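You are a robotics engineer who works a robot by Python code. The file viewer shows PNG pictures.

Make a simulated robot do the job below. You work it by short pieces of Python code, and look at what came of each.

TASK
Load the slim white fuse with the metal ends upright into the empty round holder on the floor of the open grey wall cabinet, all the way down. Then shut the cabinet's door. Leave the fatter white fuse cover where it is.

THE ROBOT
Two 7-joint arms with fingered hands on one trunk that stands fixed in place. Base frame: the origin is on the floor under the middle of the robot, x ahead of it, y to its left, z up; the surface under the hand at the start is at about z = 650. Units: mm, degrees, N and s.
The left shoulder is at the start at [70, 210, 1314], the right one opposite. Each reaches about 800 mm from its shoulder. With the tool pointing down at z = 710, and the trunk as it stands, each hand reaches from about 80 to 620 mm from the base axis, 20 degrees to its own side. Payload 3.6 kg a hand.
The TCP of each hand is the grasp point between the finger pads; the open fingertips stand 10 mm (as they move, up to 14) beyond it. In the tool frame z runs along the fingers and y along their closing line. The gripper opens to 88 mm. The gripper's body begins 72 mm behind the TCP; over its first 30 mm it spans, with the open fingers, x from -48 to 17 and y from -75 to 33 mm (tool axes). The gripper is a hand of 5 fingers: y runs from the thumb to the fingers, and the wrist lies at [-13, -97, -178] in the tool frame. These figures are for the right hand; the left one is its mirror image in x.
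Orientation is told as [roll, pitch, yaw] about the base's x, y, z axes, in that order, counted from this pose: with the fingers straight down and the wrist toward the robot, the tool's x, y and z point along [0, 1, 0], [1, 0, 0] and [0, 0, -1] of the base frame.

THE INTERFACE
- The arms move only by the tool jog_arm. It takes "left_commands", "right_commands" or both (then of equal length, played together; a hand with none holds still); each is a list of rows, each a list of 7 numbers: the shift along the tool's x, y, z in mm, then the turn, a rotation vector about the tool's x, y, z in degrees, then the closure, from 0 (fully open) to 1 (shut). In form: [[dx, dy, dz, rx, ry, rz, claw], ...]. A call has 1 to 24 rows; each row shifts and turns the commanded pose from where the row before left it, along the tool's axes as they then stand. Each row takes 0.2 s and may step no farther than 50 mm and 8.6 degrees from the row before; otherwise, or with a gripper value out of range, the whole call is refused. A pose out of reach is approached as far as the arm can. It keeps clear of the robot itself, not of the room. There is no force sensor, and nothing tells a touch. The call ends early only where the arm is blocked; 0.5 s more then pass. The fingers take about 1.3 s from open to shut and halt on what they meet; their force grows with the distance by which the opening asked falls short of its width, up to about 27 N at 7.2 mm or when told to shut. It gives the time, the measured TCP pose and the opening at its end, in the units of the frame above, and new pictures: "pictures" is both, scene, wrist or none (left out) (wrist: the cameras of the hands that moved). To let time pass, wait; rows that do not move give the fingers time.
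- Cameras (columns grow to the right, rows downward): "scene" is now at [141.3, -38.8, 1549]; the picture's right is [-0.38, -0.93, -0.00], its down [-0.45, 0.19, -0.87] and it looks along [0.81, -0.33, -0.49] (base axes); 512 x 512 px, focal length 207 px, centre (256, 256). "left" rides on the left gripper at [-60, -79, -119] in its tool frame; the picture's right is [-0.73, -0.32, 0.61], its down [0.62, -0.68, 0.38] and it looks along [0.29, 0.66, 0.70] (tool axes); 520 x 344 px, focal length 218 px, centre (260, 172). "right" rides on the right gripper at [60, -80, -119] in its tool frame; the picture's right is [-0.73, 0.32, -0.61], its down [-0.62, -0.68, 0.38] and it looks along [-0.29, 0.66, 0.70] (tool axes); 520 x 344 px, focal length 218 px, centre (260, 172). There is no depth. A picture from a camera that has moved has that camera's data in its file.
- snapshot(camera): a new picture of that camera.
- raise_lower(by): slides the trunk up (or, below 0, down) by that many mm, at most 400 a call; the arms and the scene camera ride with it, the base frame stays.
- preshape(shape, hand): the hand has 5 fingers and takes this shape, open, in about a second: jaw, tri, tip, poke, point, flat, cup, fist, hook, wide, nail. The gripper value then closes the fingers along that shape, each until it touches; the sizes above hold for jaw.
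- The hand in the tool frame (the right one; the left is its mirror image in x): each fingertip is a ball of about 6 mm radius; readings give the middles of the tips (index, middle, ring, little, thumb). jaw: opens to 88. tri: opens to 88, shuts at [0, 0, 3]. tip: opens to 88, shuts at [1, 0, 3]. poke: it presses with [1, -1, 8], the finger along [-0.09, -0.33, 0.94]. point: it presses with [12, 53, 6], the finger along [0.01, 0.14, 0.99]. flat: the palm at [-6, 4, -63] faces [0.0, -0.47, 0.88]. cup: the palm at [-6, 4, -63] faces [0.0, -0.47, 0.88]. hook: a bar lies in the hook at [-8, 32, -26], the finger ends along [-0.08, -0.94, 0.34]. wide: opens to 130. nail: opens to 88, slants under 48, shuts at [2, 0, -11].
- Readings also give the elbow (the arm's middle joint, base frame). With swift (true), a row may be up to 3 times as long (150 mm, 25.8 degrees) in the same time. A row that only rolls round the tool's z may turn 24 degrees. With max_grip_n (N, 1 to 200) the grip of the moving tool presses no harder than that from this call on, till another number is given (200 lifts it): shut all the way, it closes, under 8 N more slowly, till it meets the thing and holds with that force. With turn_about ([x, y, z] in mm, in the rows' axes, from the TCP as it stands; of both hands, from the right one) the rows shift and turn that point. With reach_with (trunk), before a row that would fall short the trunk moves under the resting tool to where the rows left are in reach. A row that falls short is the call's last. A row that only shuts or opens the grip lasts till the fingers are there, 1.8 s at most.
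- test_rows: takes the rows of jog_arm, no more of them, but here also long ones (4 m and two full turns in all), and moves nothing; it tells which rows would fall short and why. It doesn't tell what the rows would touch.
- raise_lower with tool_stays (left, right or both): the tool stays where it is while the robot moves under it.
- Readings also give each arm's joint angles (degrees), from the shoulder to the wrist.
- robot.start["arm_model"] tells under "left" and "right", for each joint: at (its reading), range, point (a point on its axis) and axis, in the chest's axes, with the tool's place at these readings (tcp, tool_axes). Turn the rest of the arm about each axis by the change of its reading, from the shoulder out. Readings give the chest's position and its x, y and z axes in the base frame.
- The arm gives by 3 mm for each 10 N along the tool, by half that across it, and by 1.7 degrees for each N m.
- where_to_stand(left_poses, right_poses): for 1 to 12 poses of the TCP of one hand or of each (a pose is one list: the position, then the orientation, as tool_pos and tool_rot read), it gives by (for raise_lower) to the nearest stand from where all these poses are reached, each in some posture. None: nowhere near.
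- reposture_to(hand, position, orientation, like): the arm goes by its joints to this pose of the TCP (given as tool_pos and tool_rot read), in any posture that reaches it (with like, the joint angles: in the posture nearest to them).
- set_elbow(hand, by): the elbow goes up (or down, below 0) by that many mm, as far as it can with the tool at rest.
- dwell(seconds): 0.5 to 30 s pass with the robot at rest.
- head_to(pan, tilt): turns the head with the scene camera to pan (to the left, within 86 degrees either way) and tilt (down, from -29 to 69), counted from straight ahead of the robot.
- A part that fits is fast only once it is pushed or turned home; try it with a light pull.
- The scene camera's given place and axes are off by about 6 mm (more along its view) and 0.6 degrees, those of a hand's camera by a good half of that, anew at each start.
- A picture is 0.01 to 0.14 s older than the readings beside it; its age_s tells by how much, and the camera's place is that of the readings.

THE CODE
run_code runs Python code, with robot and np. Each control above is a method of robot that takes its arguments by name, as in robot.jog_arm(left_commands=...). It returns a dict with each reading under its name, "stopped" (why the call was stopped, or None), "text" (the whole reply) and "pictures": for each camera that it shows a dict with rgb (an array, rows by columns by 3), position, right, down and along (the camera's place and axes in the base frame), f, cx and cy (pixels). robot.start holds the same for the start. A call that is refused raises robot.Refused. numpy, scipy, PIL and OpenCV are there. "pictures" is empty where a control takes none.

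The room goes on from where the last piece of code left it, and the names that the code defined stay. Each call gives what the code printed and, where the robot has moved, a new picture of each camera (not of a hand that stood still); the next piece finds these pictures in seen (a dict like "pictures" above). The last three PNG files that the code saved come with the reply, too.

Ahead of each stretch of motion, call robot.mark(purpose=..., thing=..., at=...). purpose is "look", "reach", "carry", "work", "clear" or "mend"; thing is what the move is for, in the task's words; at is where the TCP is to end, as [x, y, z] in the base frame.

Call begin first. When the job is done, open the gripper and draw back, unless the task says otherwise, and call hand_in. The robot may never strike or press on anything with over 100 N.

Request:
begin()

```text
The code runs in /workdir/runs/start0.
time: 0.0
left_tool_pos: [407.3, -63.1, 1368.0]
left_tool_rot: [0.0, 0.1, 0.1]
left_width: 87.7
left_shape: jaw
left_fingertips: [[-4.9, 49.5, 1.6], [8.9, 50.1, 2.4], [23.3, 50.3, 0.2], [35.9, 48.6, -16.1], [-0.1, -50.0, 1.2]]
left_joint angles: [143.4, 10.9, -99.4, 102.2, 104.7, -80.8, 88.8]
left_elbow: [259.3, 237.3, 1557.3]
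right_tool_pos: [375.2, -451.3, 1473.0]
right_tool_rot: [0.1, 0.0, -0.1]
right_width: 87.5
right_shape: jaw
right_fingertips: [[5.2, 48.2, 2.0], [-8.8, 48.9, 3.3], [-23.0, 50.0, 0.1], [-36.4, 48.5, -16.3], [0.2, -50.0, 0.7]]
right_joint angles: [22.5, 131.6, 1.4, 88.7, 131.5, -77.4, -0.1]
right_elbow: [18.9, -440.6, 1514.6]
trunk travel left (down, up): [-850.0, 90.0]
chest position: [2.5, -2.1, 1312.6]
chest axes: [[1.0, 0.0, -0.0016], [0.0, 1.0, 0.0016], [0.0016, -0.0016, 1.0]]
head pan, tilt: [-22.3, 29.0]
at 0 s; pictures: scene, right, left
```

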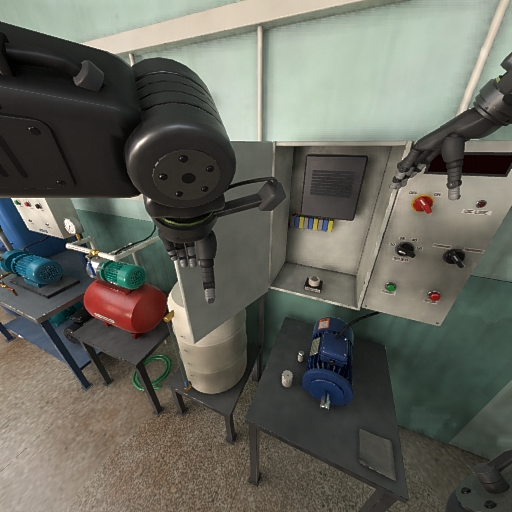

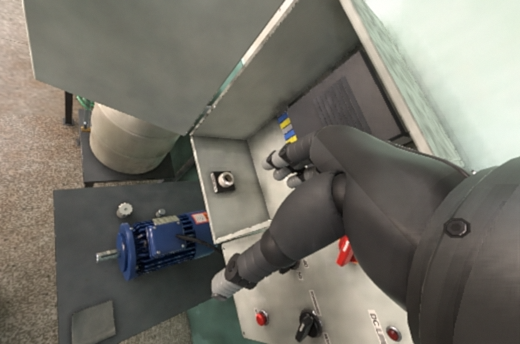

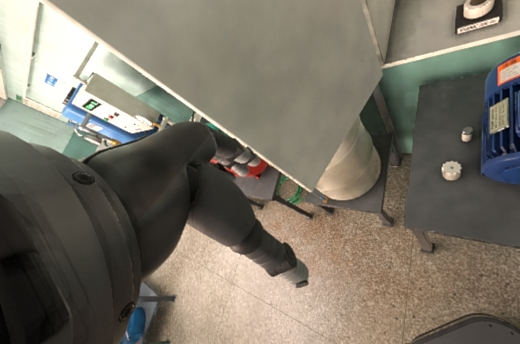

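```python
import numpy as np, cv2, json
from PIL import Image
np.set_printoptions(precision=3, suppress=True)
S=robot.start
print(S.keys())
for k,p in S['pictures'].items():
    print(k,{a:b for a,b in p.items() if a!='rgb'})
print(S['arm_model'])
def crop(p,x0,y0,x1,y1,s,name):
    im=Image.fromarray(np.asarray(p['rgb']).astype(np.uint8)).crop((x0,y0,x1,y1)).resize(((x1-x0)*s,(y1-y0)*s),Image.BICUBIC); im.save(name)
P0=S['pictures']
crop(P0['scene'],230,240,410,420,5,'a.png')
crop(P0['right'],80,130,280,290,5,'b.png')
crop(P0['left'],360,0,520,200,5,'c.png')
```

```text
dict_keys(['stopped', 'text', 'time', 'left_tool_pos', 'left_tool_rot', 'left_width', 'left_shape', 'left_fingertips', 'left_joint angles', 'left_elbow', 'right_tool_pos', 'right_tool_rot', 'right_width', 'right_shape', 'right_fingertips', 'right_joint angles', 'right_elbow', 'trunk travel left (down, up)', 'chest position', 'chest axes', 'head pan, tilt', 'pictures', 'arm_model'])
scene {'position': array([ 141.3,  -38.8, 1549. ]), 'right': array([-0.379, -0.925, -0.001]), 'down': array([-0.45 ,  0.185, -0.874]), 'along': array([ 0.809, -0.331, -0.486]), 'f': 206.8, 'cx': 256.0, 'cy': 256.0, 'age_s': 0.027}
right {'position': array([ 295.7, -391.2, 1591.8]), 'right': array([ 0.322, -0.727,  0.607]), 'down': array([-0.683, -0.622, -0.383]), 'along': array([ 0.656, -0.291, -0.697]), 'f': 217.7, 'cx': 260.0, 'cy': 172.0, 'age_s': 0.019}
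left {'position': array([ 326.2, -121.8, 1487.1]), 'right': array([-0.323, -0.727, -0.606]), 'down': array([-0.683,  0.622, -0.382]), 'along': array([ 0.655,  0.291, -0.697]), 'f': 217.7, 'cx': 260.0, 'cy': 172.0, 'age_s': 0.046}
{'left': {'at': [143.44, 10.93, -99.36, 102.2, 104.68, -80.8, 88.79], 'range': [[-66.0, 170.0], [-23.0, 147.0], [-147.0, 147.0], [2.0, 144.0], [-164.0, 164.0], [-81.0, 81.0], [-172.0, 172.0]], 'point': [[67.9, 144.4, 0.0], [67.9, 212.3, -0.1], [121.6, 229.9, 72.6], [254.0, 242.7, 243.7], [282.6, 150.2, 256.0], [305.0, -45.3, 233.7], [338.2, -45.4, 189.8]], 'axis': [[0.0, -1.0, 0.0016], [-0.8042, 0.0009, 0.5943], [-0.5835, -0.1908, -0.7893], [0.7752, 0.1587, -0.6115], [-0.1132, 0.9872, 0.1127], [-0.7976, -0.0226, -0.6027], [-0.6029, 0.0017, 0.7978]], 'slides': [False, False, False, False, False, False, False], 'tcp': [402.1, -58.3, 56.0], 'tool_axes': [[-0.0002, 1.0, -0.0024], [1.0, 0.0002, 0.0013], [0.0013, -0.0024, -1.0]]}, 'right': {'at': [22.53, 131.55, 1.38, 88.71, 131.53, -77.38, -0.06], 'range': [[-66.0, 170.0], [-23.0, 147.0], [-147.0, 147.0], [2.0, 144.0], [-164.0, 164.0], [-81.0, 81.0], [-172.0, 172.0]], 'point': [[67.9, -140.3, 0.5], [67.9, -208.2, 0.6], [44.4, -277.0, 57.0], [16.3, -437.0, 200.4], [93.0, -458.8, 256.7], [273.2, -458.9, 338.9], [306.4, -459.0, 295.0]], 'axis': [[0.0, -1.0, 0.0016], [-0.923, -0.0006, -0.3847], [-0.2552, -0.7474, 0.6134], [-0.3101, 0.6642, 0.6803], [0.9098, -0.0003, 0.415], [-0.0009, -1.0, 0.0012], [0.6038, -0.0015, -0.7972]], 'slides': [False, False, False, False, False, False, False], 'tcp': [370.5, -446.6, 161.3], 'tool_axes': [[0.0001, 1.0, -0.0018], [1.0, -0.0001, 0.0024], [0.0024, -0.0018, -1.0]]}}
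at 0 s; pictures: a.png, b.png, c.png
```

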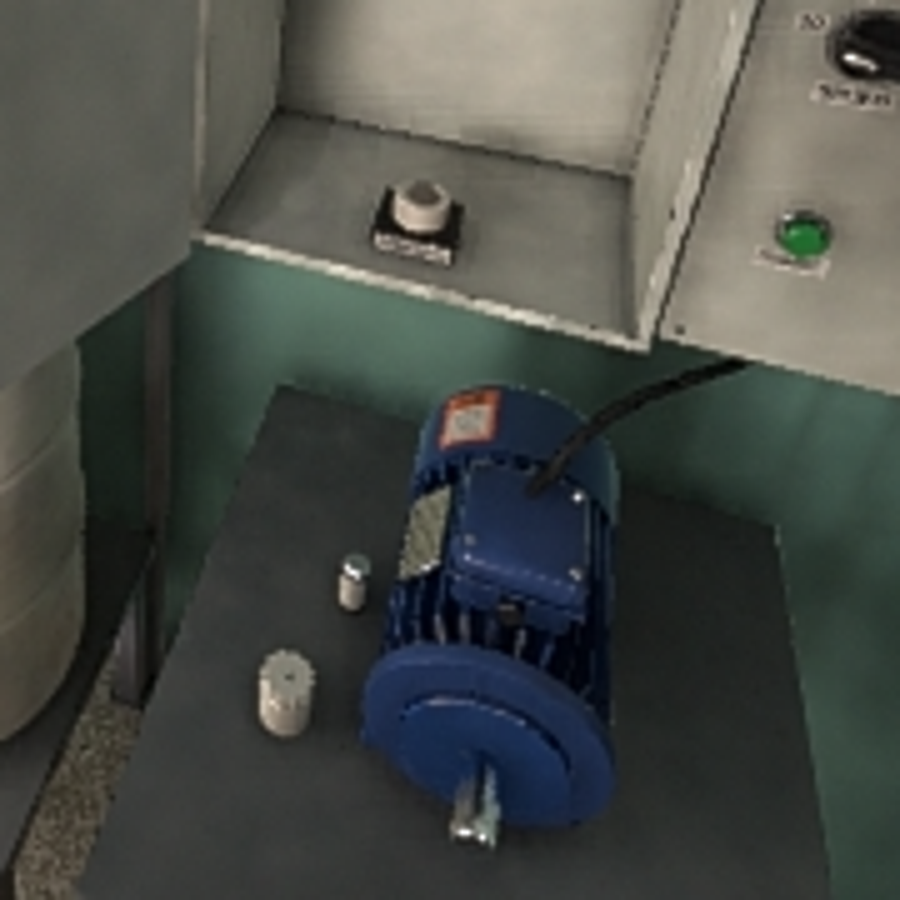

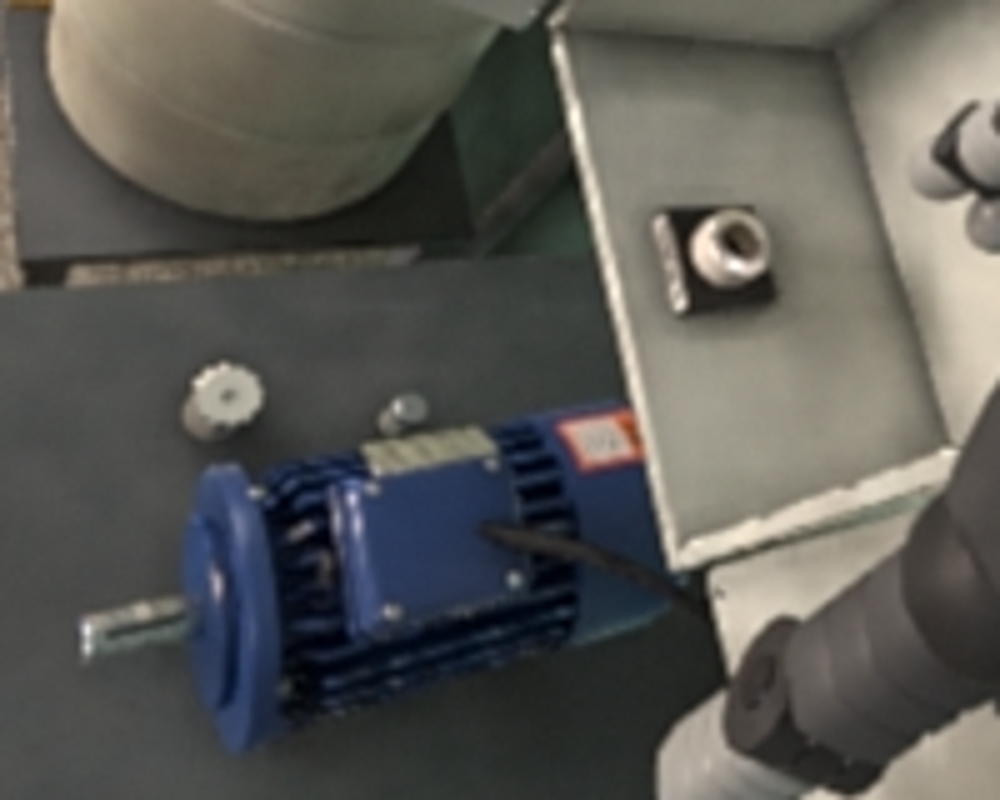

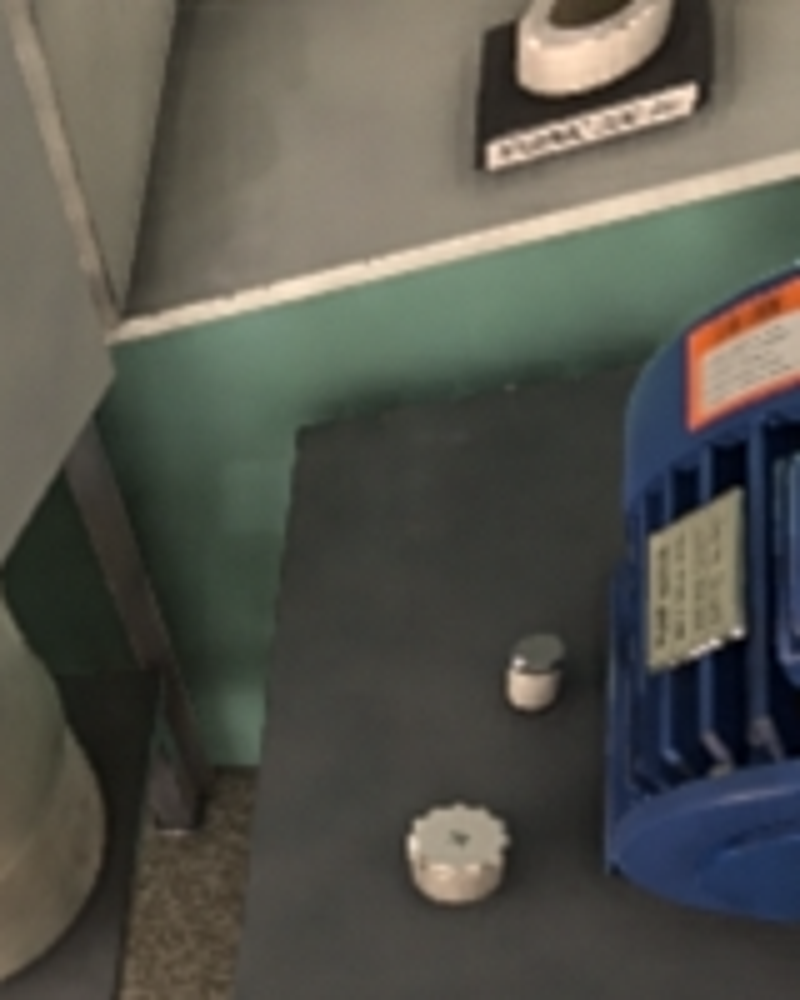

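```python
def ray(p,u,v):
    d=p['along']+p['right']*(u-p['cx'])/p['f']+p['down']*(v-p['cy'])/p['f']
    return np.array(p['position'],float),d/np.linalg.norm(d)
def tri(*obs):
    A=np.zeros((3,3));b=np.zeros(3);rs=[]
    for p,u,v in obs:
        o,d=ray(p,u,v);M=np.eye(3)-np.outer(d,d);A+=M;b+=M@o;rs.append((o,M))
    x=np.linalg.solve(A,b)
    return x,np.array([np.linalg.norm(M@(x-o)) for o,M in rs])
def proj(p,X):
    d=np.array(X,float)-p['position']
    return np.array([p['cx']+p['f']*(d@p['right'])/(d@p['along']),p['cy']+p['f']*(d@p['down'])/(d@p['along'])])
def onplane(p,u,v,ax,val):
    o,d=ray(p,u,v);return o+d*(val-o[ax])/d[ax]
sc,rc,lc=P0['scene'],P0['right'],P0['left']
a=lambda x,y:(sc,230+x/5,240+y/5)
b=lambda x,y:(rc,80+x/5,130+y/5)
c=lambda x,y:(lc,360+x/5,y/5)
print('fuse top',tri(a(355,567),b(409,408),c(539,652)))
print('fuse base',tri(a(351,600),b(392,421),c(531,694)))
print('cover top',tri(a(288,674),b(229,394),c(458,838)))
print('holder top',tri(a(422,192),b(738,240)))
print('cab front left bottom',tri(a(200,237),b(556,28),c(115,335)))
print('cab front right bottom',tri(a(648,349),b(676,565)))
print('cab back left',tri(a(278,110),b(835,50)))
print('cab back right',tri(a(632,177),b(950,448)))
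print('base front left',tri(a(373,245),b(655,218),c(482,170)))
print('table back-left corner',tri(a(279,385),c(298,428)))
print('door bottom free corner',tri((sc,196,341),(rc,36,79),(lc,311,192)))
for k in P0: Image.fromarray(P0[k]['rgb']).resize((P0[k]['rgb'].shape[1]*2,P0[k]['rgb'].shape[0]*2),Image.BICUBIC).save(k+'.png')
```

```text
fuse top (array([ 628.539, -457.752,  705.623]), array([3.838, 3.816, 7.516]))
fuse base (array([ 628.766, -457.112,  657.893]), array([4.783, 2.966, 6.97 ]))
cover top (array([ 566.375, -351.972,  702.774]), array([3.395, 3.289, 6.355]))
holder top (array([ 694.473, -525.522, 1054.345]), array([1.715, 1.715]))
cab front left bottom (array([ 776.3  , -360.72 , 1001.484]), array([2.845, 1.725, 4.253]))
cab front right bottom (array([ 521.332, -603.6  , 1008.415]), array([0.363, 0.363]))
cab back left (array([ 934.452, -527.522, 1003.064]), array([1.676, 1.676]))
cab back right (array([ 679.721, -736.412, 1029.066]), array([5.109, 5.109]))
base front left (array([ 700.446, -483.394, 1010.461]), array([2.594, 2.268, 4.3  ]))
table back-left corner (array([ 991.194, -596.174,  531.402]), array([2.622, 2.622]))
door bottom free corner (array([ 604.855,  -28.524, 1013.966]), array([1.754, 1.878, 2.952]))
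at 0 s; pictures: scene.png, right.png, left.png
```

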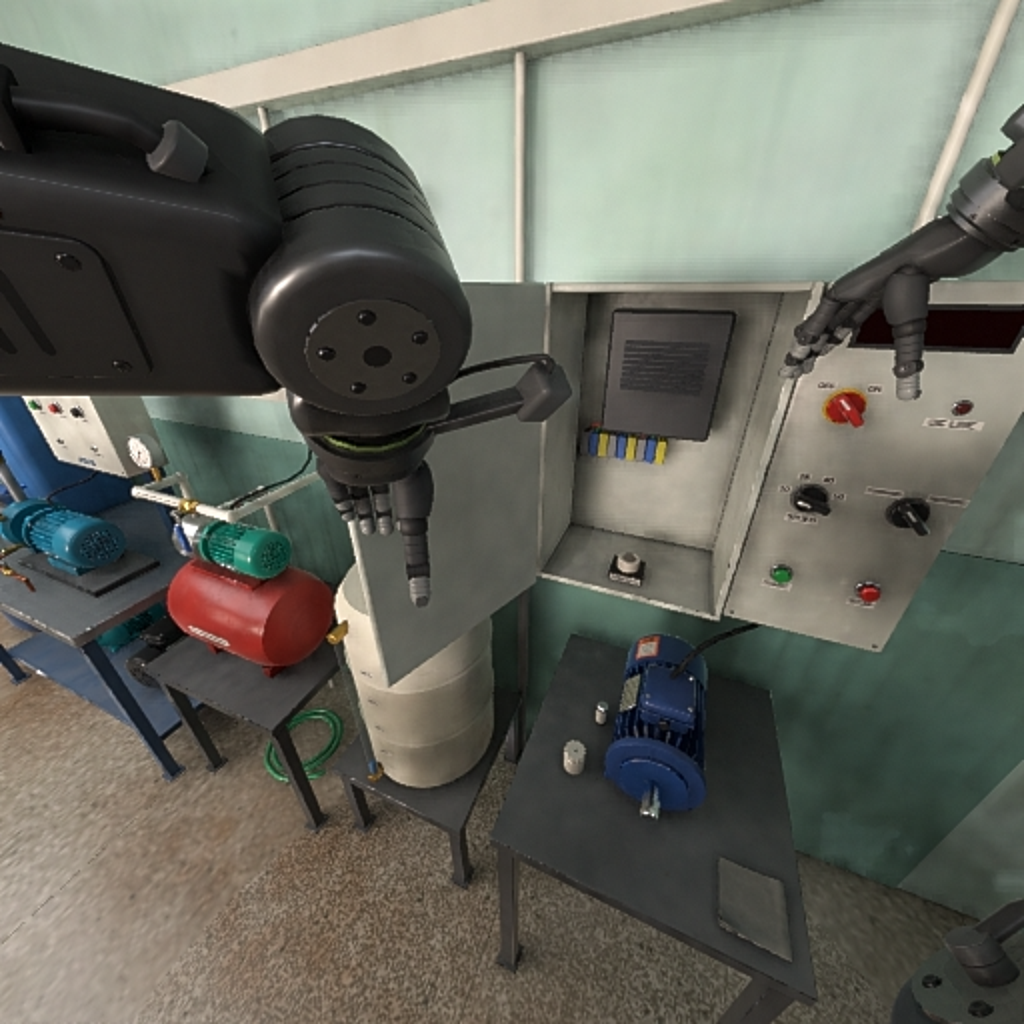

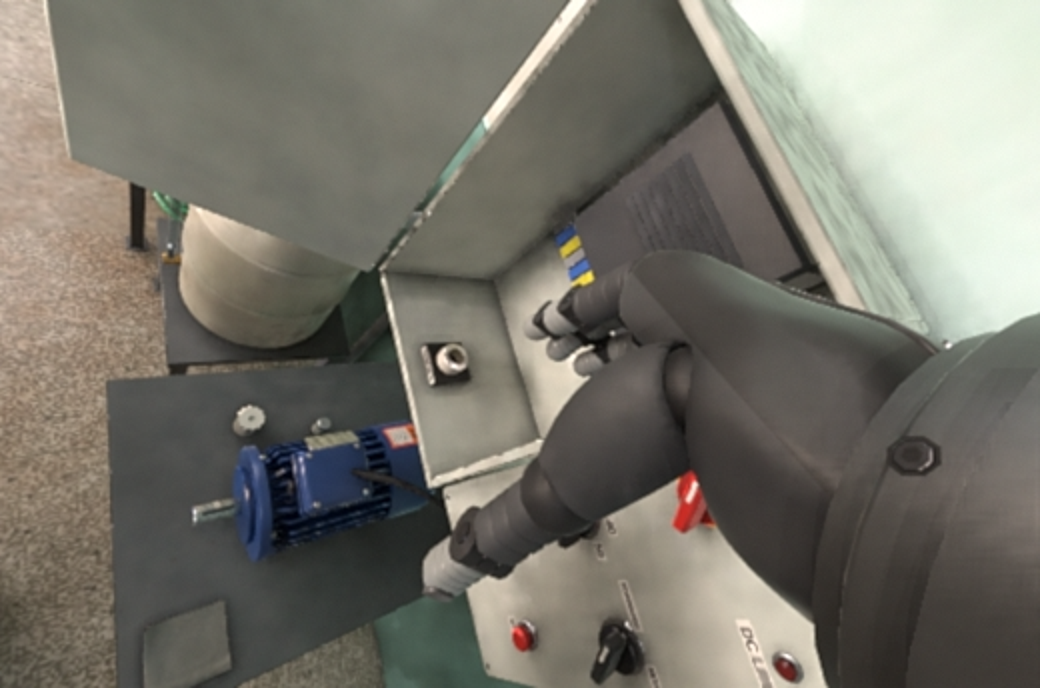

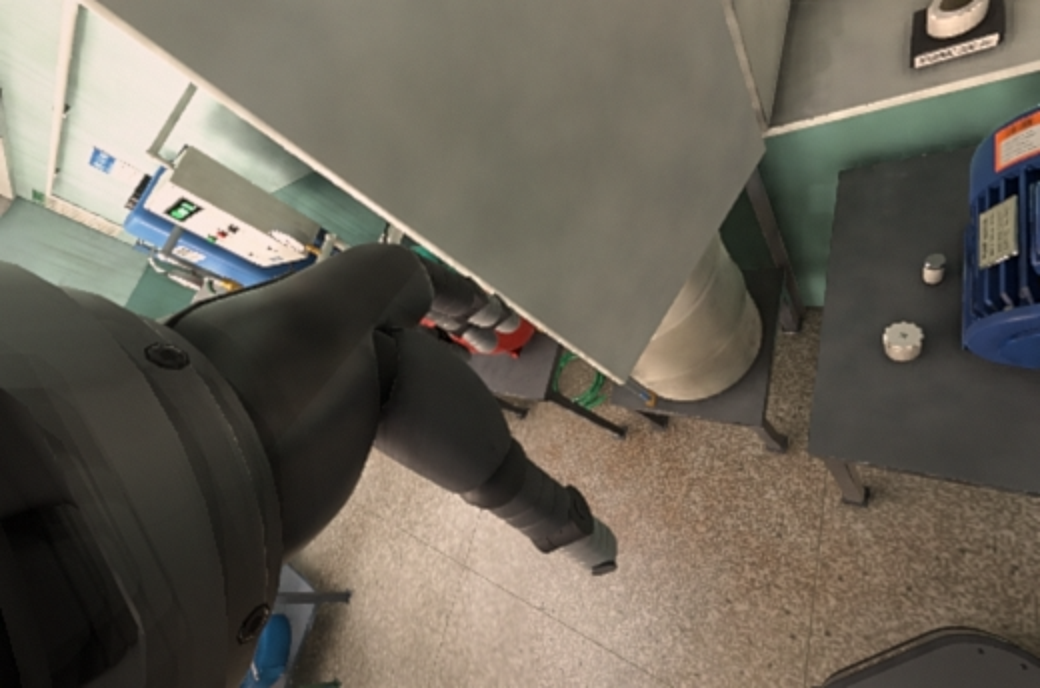

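```python
from scipy.spatial.transform import Rotation as Rot
from scipy.optimize import least_squares
B0=np.array([[0,1,0],[1,0,0],[0,0,-1.]]).T
def R_of(rpy): return Rot.from_euler('xyz',rpy,degrees=True).as_matrix()@B0
def rpy_of(R): return Rot.from_matrix(R@B0.T).as_euler('xyz',degrees=True)
AM=S['arm_model']
def fk(hand,q,chest=np.array([2.5,-2.1,1312.6])):
    m=AM[hand];R=np.eye(3);t=np.zeros(3);pts=[]
    for i in range(7):
        p=np.array(m['point'][i]);ax=np.array(m['axis'][i]);ax=ax/np.linalg.norm(ax)
        pts.append(R@p+t+chest)
        Ri=Rot.from_rotvec(ax*np.radians(q[i]-m['at'][i])).as_matrix()
        t=t+R@(p-Ri@p);R=R@Ri
    return R@np.array(m['tcp'])+t+chest,R@np.array(m['tool_axes']).T,np.array(pts)
for e in (2,10,20,30,40,50,60):
    q=list(AM['right']['at']);q[3]=e
    p,R,pts=fk('right',q);print(e,np.linalg.norm(pts[5]-pts[1]))
print('shaft end',tri(a(473,832),b(88,640)))
print('box screws',tri(a(468,540),b(372,488)),tri(a(578,497),b(515,578)),tri(a(576,574),b(392,610)))
print('plate corners',tri(a(402,578),b(362,445),c(648,668)),tri(a(450,487),b(497,452),c(740,488)))
print('sticker',tri(a(440,447),b(558,425),c(694,428)))
for nm,uv in dict(near_left=(247,420),back_left=(286,317),back_right=(385,345),near_right=(407,498)).items():
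    print(nm,onplane(sc,*uv,2,650))
nin=np.array([0.69,-0.724,0]);F0=np.array([776,-361,1003.])
def onfront(p,u,v,off=0):
    o,d=ray(p,u,v);return o+d*((F0-o)@nin+off)/(d@nin)
print('top left',onfront(sc,274,142),'top right',onfront(sc,411,142),'bl',onfront(sc,270,287.5),'br',onfront(sc,359.6,309.8))
print('box corners',tri((sc,307,155),(rc,361,52)),onfront(sc,302,212,160),onfront(sc,353,220,160))
crop(sc,160,120,440,360,4,'a.png')
crop(lc,140,80,400,230,4,'c.png')
```

```text
2 598.8734711185907
10 600.7565424977153
20 598.9975358774451
30 592.6828469863242
40 581.8606334904182
50 566.6134389891906
60 547.0575815464681
shaft end (array([ 387.736, -387.721,  771.002]), array([0.113, 0.113]))
box screws (array([ 505.662, -453.802,  889.843]), array([0.43, 0.43])) (array([ 505.895, -556.408,  887.998]), array([0.016, 0.016])) (array([ 453.765, -503.91 ,  893.213]), array([0.57, 0.57]))
plate corners (array([ 557.058, -441.958,  791.849]), array([5.162, 3.026, 7.156])) (array([ 593.376, -514.57 ,  824.138]), array([2.902, 4.145, 6.964]))
sticker (array([ 640.954, -542.892,  808.397]), array([1.994, 3.617, 5.465]))
near_left [ 498.292 -148.447  650.   ]
back_left [ 891.199 -534.638  650.   ]
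back_right [ 535.517 -901.78   650.   ]
near_right [ 144.42  -509.248  650.   ]
top left [ 778.621 -358.503 1545.927] top right [ 525.755 -599.493 1546.279] bl [ 774.369 -362.554  999.905] br [ 521.118 -603.912 1008.189]
box corners (array([ 832.438, -520.089, 1501.871]), array([2.886, 2.886])) [ 834.747 -526.007 1294.629] [ 693.993 -660.151 1288.046]
at 0 s; pictures: a.png, c.png
```

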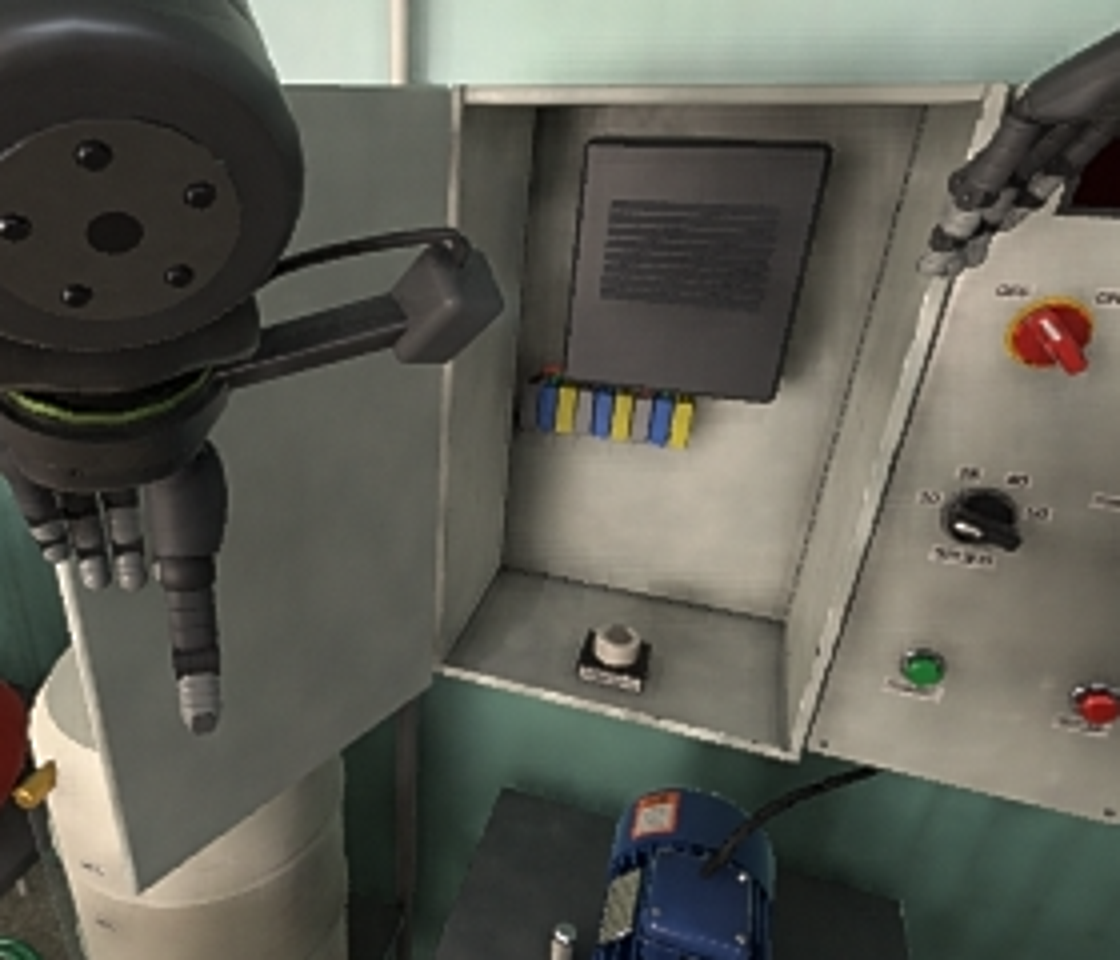

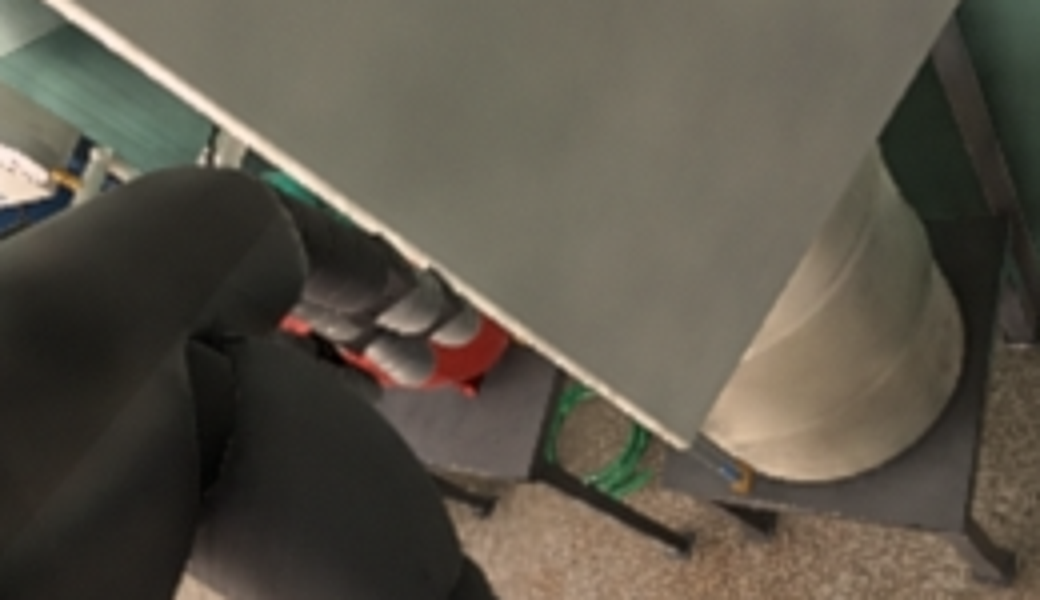

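```python
def Rtool(yaw,phi,alpha=0):
    # phi>0: wrist leans to the index side (left); alpha>0: wrist leans back to the thumb side
    return Rot.from_euler('z',yaw,degrees=True).as_matrix()@Rot.from_euler('y',-alpha,degrees=True).as_matrix()@Rot.from_euler('x',-phi,degrees=True).as_matrix()@B0
WR=np.array([-13,-97,-178.])
print(Rtool(0,30)@WR, Rtool(0,0,15)@WR)
def ik(hand,p,R,dz,q0,w=0.02):
    ch=np.array([2.5,-2.1,1312.6+dz]);rg=np.array(AM[hand]['range'])
    def f(q):
        pp,RR,_=fk(hand,q,ch)
        return np.r_[pp-p,Rot.from_matrix(RR@R.T).as_rotvec()*300,w*(q-q0)]
    r=least_squares(f,np.clip(q0,rg[:,0]+.1,rg[:,1]-.1),bounds=(rg[:,0],rg[:,1]))
    return r.x,np.linalg.norm(r.fun[:6]),fk(hand,r.x,ch)[2]
q0=np.array(AM['right']['at'])
fuse=np.array([628,-457,692.]);hold=np.array([694,-525,1054.])
for dz in (-200,-230,-260):
  for nm,p,ypa in (('fuse',fuse,(-20,25,3)),('fuse',fuse,(-15,25,5)),('hold',hold+[0,0,12],(0,25,3)),('hold up',hold+[0,0,55],(0,25,3)),('hold up',hold+[0,0,55],(0,25,5))):
    R=Rtool(*ypa);q,e,pts=ik('right',p,R,dz,q0)
    print(dz,nm,ypa,'err %.1f'%e,q.round(),'elbow',pts[3].round(),'sw %.0f'%np.linalg.norm(pts[5]-pts[1]))
print(robot.where_to_stand(right_poses=[list(fuse)+list(rpy_of(Rtool(-15,25,5))),list(hold+[0,0,55])+list(rpy_of(Rtool(0,25,5)))]))
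```

```text
[-97.     77.742 160.653] [-139.765  -13.     146.829]
-200 fuse (-20, 25, 3) err 0.0 [ 46.  36. -53.  50.  12. -54.  41.] elbow [ 273. -371.  946.] sw 567
-200 fuse (-15, 25, 5) err 0.0 [ 42.  37. -48.  54.   9. -51.  38.] elbow [ 258. -380.  937.] sw 559
-200 hold (0, 25, 3) err 0.0 [-60. 147.  21.  36. 131. -41. -17.] elbow [ 311. -368. 1223.] sw 587
-200 hold up (0, 25, 3) err 0.2 [-63. 147.  40.  25. 119. -52. -21.] elbow [ 319. -362. 1215.] sw 597
-200 hold up (0, 25, 5) err 0.1 [-58. 147.  26.  32. 129. -46. -18.] elbow [ 308. -366. 1231.] sw 591
-230 fuse (-20, 25, 3) err 0.0 [ 47.  39. -51.  57.  13. -59.  39.] elbow [ 268. -385.  923.] sw 553
-230 fuse (-15, 25, 5) err 0.0 [ 43.  40. -47.  61.  11. -56.  36.] elbow [ 253. -393.  915.] sw 545
-230 hold (0, 25, 3) err 0.1 [-61. 147.  31.  29. 126. -48. -19.] elbow [ 315. -365. 1190.] sw 593
-230 hold up (0, 25, 3) err 5.1 [-66. 147.  65.  19.  98. -59. -23.] elbow [ 323. -355. 1183.] sw 599
-230 hold up (0, 25, 5) err 0.5 [-64. 147.  54.  20. 107. -56. -22.] elbow [ 321. -357. 1187.] sw 599
-260 fuse (-20, 25, 3) err 0.0 [ 48.  41. -50.  62.  15. -64.  37.] elbow [ 264. -396.  902.] sw 542
-260 fuse (-15, 25, 5) err 0.0 [ 44.  43. -47.  66.  14. -60.  34.] elbow [ 251. -404.  895.] sw 533
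-260 hold (0, 25, 3) err 2.0 [-66. 147.  58.  20. 104. -57. -22.] elbow [ 324. -357. 1150.] sw 599
-260 hold up (0, 25, 3) err 13.2 [-66. 147.  81.  18.  83. -64. -23.] elbow [ 321. -353. 1161.] sw 600
-260 hold up (0, 25, 5) err 8.0 [-66. 147.  80.  18.  84. -62. -23.] elbow [ 322. -353. 1160.] sw 600
{'stopped': None, 'text': 'by: None', 'by': None, 'pictures': {}}
at 0 s; pictures: scene
```

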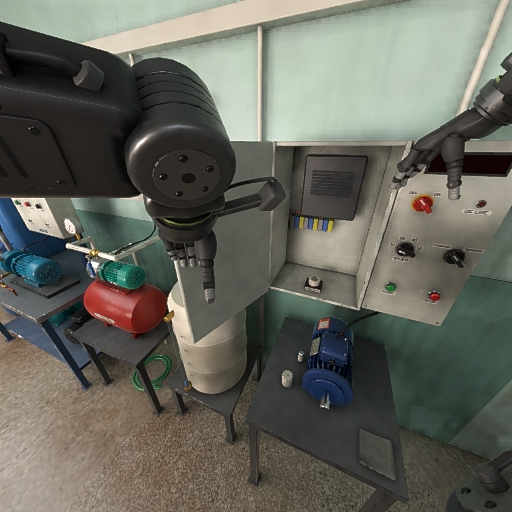

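```python
def pose(p,R): return [float(x) for x in list(p)+list(rpy_of(R))]
for ypa in ((-15,25,0),(-15,25,5),(-25,25,5),(-25,20,10),(-10,20,5)):
    print('fuse',ypa,robot.where_to_stand(right_poses=[pose(fuse,Rtool(*ypa))])['by'])
for ph,al in ((25,0),(25,3),(25,5),(25,8),(25,10),(20,8),(20,10),(30,0),(30,5),(35,0),(20,15)):
    w=Rtool(0,ph,al)@WR; yaw=153-np.degrees(np.arctan2(w[1],w[0]))
    R=Rtool(yaw,ph,al)
    print('hold',ph,al,'yaw %.0f'%yaw,'off %.0f'%np.hypot(*w[:2]),robot.where_to_stand(right_poses=[pose(hold+[0,0,55],R),pose(hold+[0,0,10],R)])['by'],
      robot.where_to_stand(right_poses=[pose(hold+[0,0,55],R),pose(hold+[0,0,10],R),pose(fuse,Rtool(-15,ph,al))])['by'])
```

```text
fuse (-15, 25, 0) -400.0
fuse (-15, 25, 5) -400.0
fuse (-25, 25, 5) -400.0
fuse (-25, 20, 10) -400.0
fuse (-10, 20, 5) -400.0
hold 25 0 yaw 6 off 116 None None
hold 25 3 yaw 4 off 123 None None
hold 25 5 yaw 3 off 128 None None
hold 25 8 yaw 1 off 135 -100.0 None
hold 25 10 yaw 0 off 140 -100.0 None
hold 20 8 yaw -5 off 129 None None
hold 20 10 yaw -6 off 134 -100.0 None
hold 30 0 yaw 12 off 124 None None
hold 30 5 yaw 8 off 135 -100.0 None
hold 35 0 yaw 16 off 133 -100.0 None
hold 20 15 yaw -8 off 146 -100.0 -200.0
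at 0 s; pictures: scene
```

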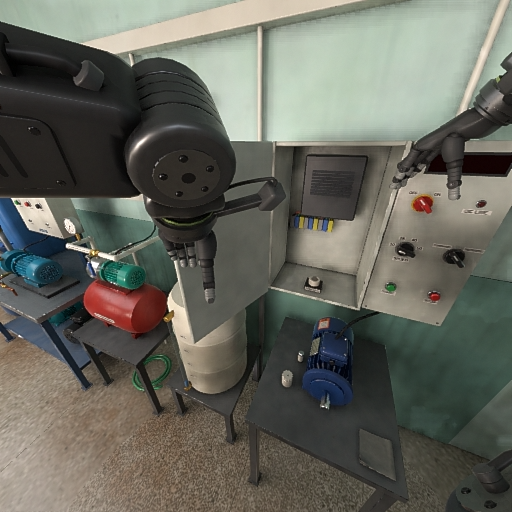

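```python
from scipy.spatial.transform import Slerp
from scipy.interpolate import CubicSpline, PchipInterpolator
last=S
def cur(hand,r=None):
    r=r or last
    return np.array(r[hand+'_tool_pos'],float),R_of(r[hand+'_tool_rot'])
def torows(p0,R0,poses,claws):
    rows=[];p,R=p0,R0
    for (p1,R1),cl in zip(poses,claws):
        rows.append([float(x) for x in np.r_[R.T@(p1-p),Rot.from_matrix(R.T@R1).as_rotvec(degrees=True),cl]]);p,R=p1,R1
    return rows
def path(p0,R0,wps,n,ease=True):
    P=np.array([p0]+[w[0] for w in wps],float);Rs=Rot.from_matrix([R0]+[w[1] for w in wps])
    seg=np.maximum(np.linalg.norm(np.diff(P,axis=0),axis=1),5.8*np.degrees((Rs[:-1].inv()*Rs[1:]).magnitude()))+1e-6
    s=np.r_[0,np.cumsum(seg)]/seg.sum()
    cs=CubicSpline(s,P,bc_type='natural');sl=Slerp(s,Rs)
    k=np.arange(n)+.5;v=np.minimum(1,np.minimum(k/2.0,(n-k)/2.5)) if ease else np.ones(n)
    t=np.clip(np.cumsum(v)/v.sum(),0,1)
    return [(cs(x),sl(min(x,s[-1])).as_matrix()) for x in t]
def plan(hand,wps,n,c0,c1=None,ease=True,start=None):
    p0,R0=start or cur(hand);c1=c0 if c1 is None else c1
    ps=path(p0,R0,wps,n,ease)
    rows=torows(p0,R0,ps,np.linspace(c0,c1,n+1)[1:])
    A=np.array(rows);print('max step %.1f mm %.1f deg'%(np.linalg.norm(A[:,:3],axis=1).max(),np.linalg.norm(A[:,3:6],axis=1).max()))
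    return rows
def un(p): return np.array([(p[0]+p[1])/2**.5,(p[0]-p[1])/2**.5,p[2]])
def xy(u,n,z): return np.array([(u+n)/2**.5,(u-n)/2**.5,z])
def show(r):
    global last
    last=r
    for k,v in r.items():
        if k not in('text','pictures'): print(k,v)
Rg=Rtool(-20,25,12)
for dz in (-200,-250,-300):
    off=np.array([0,0,-dz])
    rows=plan('right',[(xy(90,620,1020)+off,Rtool(-12,16,10)),(xy(150,700,850)+off,Rg),(fuse-Rg[:,2]*70+off,Rg),(fuse+off,Rg)],22,0)
    print(dz,robot.test_rows(right_commands=rows)['text'])
```

```text
max step 34.0 mm 2.6 deg
-200 right hand would fall short: row 17, 18, 19, 20, 21, 22 (row 17: joint 1, 2 at its end (1 is at the shoulder); short by 30.0 mm and 0.0 degrees; another posture of the arm reaches the last pose; with reach_with the robot looks for a place from which the rows are in reach)
right fingertips at the last pose, as now bent (base frame): [[674.0, -469.0, 899.0], [670.0, -481.0, 904.0], [664.0, -491.0, 913.0], [657.0, -494.0, 932.0], [581.0, -439.0, 882.0]]
max step 31.9 mm 2.9 deg
-250 right hand would fall short: row 18, 19, 20, 21, 22 (row 18: joint 1, 2 at its end (1 is at the shoulder); short by 22.0 mm and 0.0 degrees; another posture of the arm reaches the last pose; with reach_with the robot looks for a place from which the rows are in reach)
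right fingertips at the last pose, as now bent (base frame): [[674.0, -469.0, 949.0], [670.0, -481.0, 954.0], [664.0, -491.0, 963.0], [657.0, -494.0, 982.0], [581.0, -440.0, 931.0]]
max step 30.1 mm 3.2 deg
-300 right hand would fall short: row 19, 20, 21, 22 (row 19: joint 1, 2 at its end (1 is at the shoulder); short by 5.0 mm and 0.0 degrees; another posture of the arm reaches the last pose; with reach_with the robot looks for a place from which the rows are in reach)
right fingertips at the last pose, as now bent (base frame): [[674.0, -469.0, 999.0], [669.0, -481.0, 1004.0], [664.0, -491.0, 1013.0], [656.0, -494.0, 1032.0], [581.0, -440.0, 981.0]]
at 0 s; pictures: scene
```

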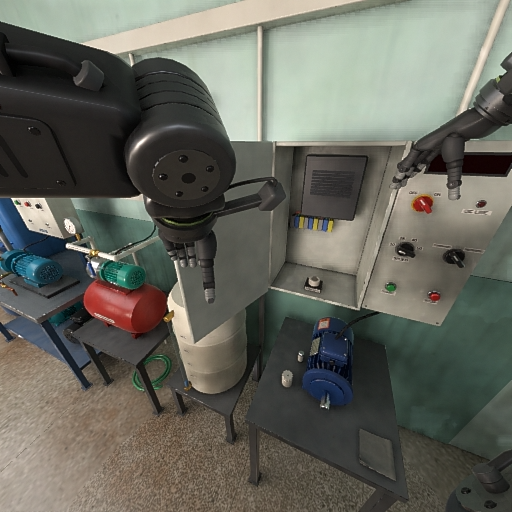

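```python
def swivel_solutions(hand,p,R,dz,N=40,seed=0):
    rng=np.random.default_rng(seed);rg=np.array(AM[hand]['range']);out=[]
    for i in range(N):
        q=rng.uniform(rg[:,0],rg[:,1]); q[1]=rng.uniform(0,90)
        q,e,pts=ik(hand,p,R,dz,q,w=0.003)
        if e<.5 and q[1]<90: out.append((q,pts[3]))
    return sorted(out,key=lambda t:t[1][2])
W1=xy(100,640,1200);R1=Rtool(-15,20,14)
sol=swivel_solutions('right',W1,R1,0)
for q,el in sol: print(q.round(),el.round())
```

```text
[ 117.   71. -115.  121. -137.   81. -116.] [ 186. -493. 1358.]
[ 117.   71. -115.  121. -137.   81. -116.] [ 186. -493. 1358.]
[ 117.   71. -115.  121. -137.   81. -116.] [ 186. -493. 1358.]
[ 117.   71. -115.  121. -137.   81. -116.] [ 186. -493. 1358.]
[ 117.   71. -115.  121. -137.   81. -116.] [ 186. -493. 1358.]
[ 117.   71. -115.  121.   43.  -81.   64.] [ 186. -492. 1358.]
[ 117.   71. -115.  121.   43.  -81.   64.] [ 186. -492. 1358.]
[ 117.   71. -115.  121.   43.  -81.   64.] [ 186. -492. 1358.]
[ 117.   71. -115.  121.   43.  -81.   64.] [ 186. -492. 1358.]
[ 117.   71. -115.  121.   43.  -81.   64.] [ 186. -492. 1358.]
[140. -23. 144. 121. 149.  22.  45.] [ 274. -106. 1519.]
[140. -23. 144. 121. 149.  22.  45.] [ 274. -106. 1519.]
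[140. -23. 144. 121. 149.  22.  45.] [ 274. -106. 1519.]
[140. -23. 144. 121. 149.  22.  45.] [ 274. -106. 1519.]
[142. -20. 147. 121. 157.  20.  34.] [ 269. -122. 1531.]
[142. -20. 147. 121. 157.  20.  34.] [ 269. -122. 1531.]
[142. -20. 147. 121. 157.  20.  34.] [ 269. -122. 1531.]
at 0 s; pictures: none, as the robot has not moved
```

```python
def family(hand,p,R,dz,q,steps=(20,35,50,65,80)):
    ch=np.array([2.5,-2.1,1312.6+dz]);rg=np.array(AM[hand]['range'])
    for q2 in steps:
        def f(q):
            pp,RR,_=fk(hand,q,ch)
            return np.r_[pp-p,Rot.from_matrix(RR@R.T).as_rotvec()*300,0.3*(q[1]-q2)]
        r=least_squares(f,q,bounds=(rg[:,0],rg[:,1]))
        print('  ',r.x.round(),'err %.1f'%np.linalg.norm(r.fun[:6]),fk(hand,r.x,ch)[2][3].round())
qf=np.array([46,36,-53,50,12,-54,41.])
print('hold');family('right',hold+[0,0,15],Rtool(0,25,12),-200,qf,(5,15,25,35))
print('hold up');family('right',hold+[0,0,55],Rtool(0,25,12),-200,qf,(5,15,25,35))
print('fuse');family('right',fuse,Rg,-200,qf,(10,20,30,40))
for z in (1100,1000):
    print(z);family('right',xy(100,640,z),R1,0,qf)
print('rel');family('right',xy(130,660,900),Rg,-200,qf)
```

```text
hold
   [ 87.   5.  60.  52. -43. -63. -59.] err 0.0 [ 374. -262. 1113.]
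   [ 77.  15.  31.  52. -18. -71. -45.] err 0.0 [ 361. -304. 1072.]
   [ 73.  25.  10.  52.   0. -72. -34.] err 0.0 [ 343. -344. 1061.]
   [ 73.  35. -12.  52.  18. -71. -23.] err 0.0 [ 323. -381. 1068.]
hold up
   [ 96.   5.  68.  47. -55. -61. -60.] err 0.0 [ 371. -264. 1157.]
   [ 84.  15.  32.  47. -23. -72. -46.] err 0.0 [ 364. -305. 1108.]
   [ 80.  25.   8.  47.  -1. -74. -34.] err 0.0 [ 348. -344. 1095.]
   [ 81.  35. -16.  47.  19. -72. -23.] err 0.0 [ 328. -380. 1101.]
fuse
   [ 31.  10.  13.  56. -32. -43.  13.] err 0.0 [ 250. -270.  870.]
   [ 30.  20.  -6.  56. -22. -48.  26.] err 0.0 [ 242. -313.  878.]
   [ 34.  30. -28.  56. -11. -51.  40.] err 0.0 [ 243. -352.  901.]
   [ 46.  40. -63.  56.   4. -52.  59.] err 0.0 [ 261. -388.  948.]
1100
   [ 64.  71. -74. 119.  24. -81.  64.] err 0.9 [ 186. -492. 1266.]
   [ 64.  71. -74. 119.  24. -81.  64.] err 0.7 [ 186. -492. 1266.]
   [ 64.  71. -74. 119.  24. -81.  64.] err 0.4 [ 186. -492. 1267.]
   [ 65.  71. -75. 119.  24. -81.  64.] err 0.1 [ 186. -492. 1267.]
   [ 78.  72. -90. 119.  26. -79.  68.] err 0.2 [ 190. -493. 1288.]
1000
   [  7.  20.   2. 111. -11. -74.  13.] err 0.0 [ 135. -317. 1031.]
   [  8.  35. -10. 111.  -5. -76.  29.] err 0.0 [ 135. -383. 1066.]
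   [ 15.  50. -25. 111.   1. -77.  46.] err 0.0 [ 148. -437. 1120.]
   [ 42.  65. -64. 111.  10. -75.  68.] err 0.0 [ 182. -477. 1207.]
   [ 63.  67. -90. 111.  13. -73.  77.] err 0.3 [ 201. -482. 1247.]
rel
   [ 122.   46. -147.  108.   44.  -70.   90.] err 0.7 [ 273. -422. 1210.]
   [ 122.   47. -147.  108.   44.  -70.   90.] err 0.3 [ 273. -422. 1210.]
   [ 118.   50. -141.  108.   42.  -73.   87.] err 0.0 [ 267. -433. 1193.]
   [ 102.   58. -119.  108.   35.  -81.   77.] err 0.2 [ 254. -457. 1139.]
   [ 102.   58. -118.  108.   35.  -81.   77.] err 0.7 [ 253. -457. 1138.]
at 0 s; pictures: none, as the robot has not moved
```

```python
W1=xy(160,680,1040);R1=Rg
family('right',W1,R1,0,qf,(20,30,40,50,55))
HP=np.array([[5,55,5],[-36,55,-16],[0,-57,5],[60,-80,-119],[-48,33,-90],[-13,-97,-178.]])
for q2 in (30,45):
    q1,e,_=ik('right',W1,R1,0,np.array([25,q2,-10-(q2-30)*2,100,0,-70,30]),w=0.005);print(q1.round(),e)
    for t in np.linspace(0,1,11):
        q=q0+(q1-q0)*t;p,R,pts=fk('right',q)
        H=np.array([un(p+R@h) for h in HP])
        print('%.1f'%t,p.round(),'un',un(p).round(),'max n %.0f min z %.0f'%(H[:,1].max(),H[:,2].min()),'elbow',pts[3].round(),'dev %.0f'%np.linalg.norm(np.cross(p-cur('right')[0],(W1-cur('right')[0])/np.linalg.norm(W1-cur('right')[0]))))
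```

```text
[ 110.   38. -147.   95.   43.  -64.   96.] err 0.4 [ 315. -387. 1378.]
   [ 110.   38. -147.   95.   43.  -64.   96.] err 0.2 [ 315. -387. 1378.]
   [ 109.   40. -144.   95.   41.  -65.   94.] err 0.0 [ 311. -394. 1370.]
   [  92.   50. -117.   95.   32.  -75.   80.] err 0.0 [ 288. -429. 1309.]
   [ 73.  53. -90.  95.  23. -81.  69.] err 0.0 [ 270. -438. 1253.]
[ 26.  13.  -3.  95. -23. -81.  11.] 0.0009879042029307204
0.0 [ 373. -449. 1474.] un [ -54.  581. 1474.] max n 645 min z 1469 elbow [  19. -439. 1513.] dev 3
0.1 [ 393. -502. 1418.] un [ -77.  633. 1418.] max n 697 min z 1413 elbow [  38. -476. 1465.] dev 60
0.2 [ 416. -541. 1358.] un [ -89.  677. 1358.] max n 741 min z 1352 elbow [  60. -502. 1412.] dev 110
0.3 [ 442. -565. 1296.] un [ -88.  712. 1296.] max n 776 min z 1289 elbow [  84. -515. 1355.] dev 146
0.4 [ 469. -574. 1235.] un [ -74.  738. 1235.] max n 801 min z 1228 elbow [ 110. -515. 1297.] dev 166
0.5 [ 497. -568. 1178.] un [ -50.  753. 1178.] max n 816 min z 1173 elbow [ 136. -503. 1241.] dev 171
0.6 [ 524. -548. 1129.] un [ -17.  758. 1129.] max n 819 min z 1122 elbow [ 161. -477. 1188.] dev 160
0.7 [ 549. -515. 1088.] un [  24.  752. 1088.] max n 812 min z 1080 elbow [ 184. -440. 1142.] dev 136
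0.8 [ 570. -473. 1060.] un [  69.  737. 1060.] max n 795 min z 1049 elbow [ 203. -394. 1104.] dev 99
0.9 [ 585. -422. 1043.] un [ 115.  712. 1043.] max n 769 min z 1030 elbow [ 219. -339. 1076.] dev 53
1.0 [ 594. -368. 1040.] un [ 160.  680. 1040.] max n 734 min z 1024 elbow [ 230. -279. 1059.] dev 0
[ 73.  53. -91.  95.  23. -81.  69.] 0.004320877179558073
0.0 [ 373. -449. 1474.] un [ -54.  581. 1474.] max n 645 min z 1469 elbow [  19. -439. 1513.] dev 3
0.1 [ 369. -512. 1413.] un [-101.  623. 1413.] max n 690 min z 1405 elbow [  18. -467. 1475.] dev 75
0.2 [ 370. -554. 1343.] un [-130.  653. 1343.] max n 720 min z 1331 elbow [  26. -490. 1435.] dev 136
0.3 [ 378. -576. 1271.] un [-140.  674. 1271.] max n 739 min z 1255 elbow [  41. -506. 1395.] dev 177
0.4 [ 392. -579. 1203.] un [-132.  687. 1203.] max n 753 min z 1183 elbow [  63. -515. 1357.] dev 199
0.5 [ 414. -568. 1142.] un [-109.  694. 1142.] max n 760 min z 1121 elbow [  91. -518. 1323.] dev 203
0.6 [ 442. -545. 1094.] un [ -73.  698. 1094.] max n 761 min z 1073 elbow [ 123. -513. 1295.] dev 191
0.7 [ 476. -512. 1059.] un [ -26.  699. 1059.] max n 762 min z 1041 elbow [ 160. -503. 1274.] dev 163
0.8 [ 514. -472. 1038.] un [  30.  697. 1038.] max n 760 min z 1026 elbow [ 197. -486. 1259.] dev 121
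0.9 [ 555. -424. 1032.] un [  92.  692. 1032.] max n 751 min z 1026 elbow [ 234. -464. 1253.] dev 66
1.0 [ 594. -368. 1040.] un [ 160.  680. 1040.] max n 734 min z 1024 elbow [ 270. -438. 1253.] dev 0
at 0 s; pictures: none, as the robot has not moved
```

```python
def chk(W,R,qs,verbose=False):
    q1,e,_=ik('right',W,R,0,np.array(qs,float),w=0.005)
    mx=0;dv=0;mz=9e9
    for t in np.linspace(0,1,21):
        q=q0+(q1-q0)*t;p,RR,pts=fk('right',q)
        H=np.array([un(p+RR@h) for h in HP]);mx=max(mx,H[:,1].max());mz=min(mz,H[:,2].min())
        d=(W-cur('right')[0]);dv=max(dv,np.linalg.norm(np.cross(p-cur('right')[0],d/np.linalg.norm(d))))
        if verbose and round(t*20)%2==0: print('%.1f'%t,p.round(),un(p).round(),pts[3].round())
    return q1.round(),'e %.1f maxn %.0f minz %.0f dev %.0f'%(e,mx,mz,dv)
for n in (560,600):
  for z in (1000,1030):
    for ypa in ((-15,15,8),(-20,25,12),(-10,10,15)):
      for qs in ((10,20,0,115,-10,-75,15),(35,55,-50,115,5,-75,55)):
        print(n,z,ypa,chk(xy(150,n,z),Rtool(*ypa),qs))
```

```text
560 1000 (-15, 15, 8) (array([  8.,  -4.,   6., 118., -23., -81.,  -2.]), 'e 0.0 maxn 753 minz 987 dev 147')
560 1000 (-15, 15, 8) (array([  74.,   59., -102.,  118.,   23.,  -81.,   86.]), 'e 0.0 maxn 720 minz 987 dev 193')
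560 1000 (-20, 25, 12) (array([  8.,  -2.,  -4., 114., -39., -81.,   9.]), 'e 0.0 maxn 771 minz 978 dev 178')
560 1000 (-20, 25, 12) (array([ 106.,   33., -147.,  114.,   39.,  -81.,  115.]), 'e 0.0 maxn 710 minz 953 dev 157')
560 1000 (-10, 10, 15) (array([  2.,  16.,  -3., 122.,  -7., -75.,  17.]), 'e 0.0 maxn 741 minz 980 dev 140')
560 1000 (-10, 10, 15) (array([ 26.,  58., -49., 122.,   5., -75.,  66.]), 'e 0.0 maxn 742 minz 980 dev 186')
560 1030 (-15, 15, 8) (array([ 13., -16.,  14., 121., -28., -81., -16.]), 'e 0.0 maxn 753 minz 1017 dev 142')
560 1030 (-15, 15, 8) (array([  86.,   59., -111.,  121.,   28.,  -81.,   88.]), 'e 0.0 maxn 713 minz 1017 dev 186')
560 1030 (-20, 25, 12) (array([ 10.,  -9.,   1., 117., -42., -81.,  -0.]), 'e 0.0 maxn 768 minz 1008 dev 171')
560 1030 (-20, 25, 12) (array([ 112.,   34., -147.,  117.,   42.,  -81.,  113.]), 'e 0.6 maxn 707 minz 979 dev 153')
560 1030 (-10, 10, 15) (array([  5.,  17.,  -2., 125.,  -6., -81.,  15.]), 'e 0.0 maxn 732 minz 1010 dev 136')
560 1030 (-10, 10, 15) (array([ 29.,  60., -47., 125.,  10., -79.,  64.]), 'e 0.0 maxn 733 minz 1010 dev 178')
600 1000 (-15, 15, 8) (array([ 13.,   5.,   5., 111., -16., -81.,   3.]), 'e 0.0 maxn 768 minz 987 dev 143')
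600 1000 (-15, 15, 8) (array([ 41.,  56., -59., 111.,  16., -81.,  63.]), 'e 0.0 maxn 745 minz 987 dev 183')
600 1000 (-20, 25, 12) (array([ 12.,   5.,  -3., 108., -32., -81.,  12.]), 'e 0.0 maxn 785 minz 983 dev 172')
600 1000 (-20, 25, 12) (array([  98.,   43., -135.,  108.,   32.,  -81.,  101.]), 'e 0.0 maxn 720 minz 966 dev 176')
600 1000 (-10, 10, 15) (array([  6.,  19.,  -0., 115.,  -3., -72.,  14.]), 'e 0.0 maxn 756 minz 980 dev 131')
600 1000 (-10, 10, 15) (array([ 29.,  59., -48., 115.,   9., -69.,  63.]), 'e 0.0 maxn 759 minz 980 dev 180')
600 1030 (-15, 15, 8) (array([ 18., -10.,  15., 114., -24., -81., -14.]), 'e 0.0 maxn 771 minz 1017 dev 137')
600 1030 (-15, 15, 8) (array([ 59.,  61., -76., 114.,  24., -81.,  69.]), 'e 0.0 maxn 733 minz 1017 dev 184')
600 1030 (-20, 25, 12) (array([ 15.,  -3.,   3., 111., -36., -81.,   2.]), 'e 0.0 maxn 784 minz 1012 dev 164')
600 1030 (-20, 25, 12) (array([ 105.,   43., -137.,  111.,   36.,  -81.,  100.]), 'e 0.0 maxn 716 minz 988 dev 171')
600 1030 (-10, 10, 15) (array([  9.,  19.,   0., 118.,  -1., -77.,  13.]), 'e 0.0 maxn 748 minz 1010 dev 127')
600 1030 (-10, 10, 15) (array([ 31.,  61., -46., 118.,  13., -72.,  61.]), 'e 0.0 maxn 751 minz 1010 dev 172')
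at 0 s; pictures: none, as the robot has not moved
```

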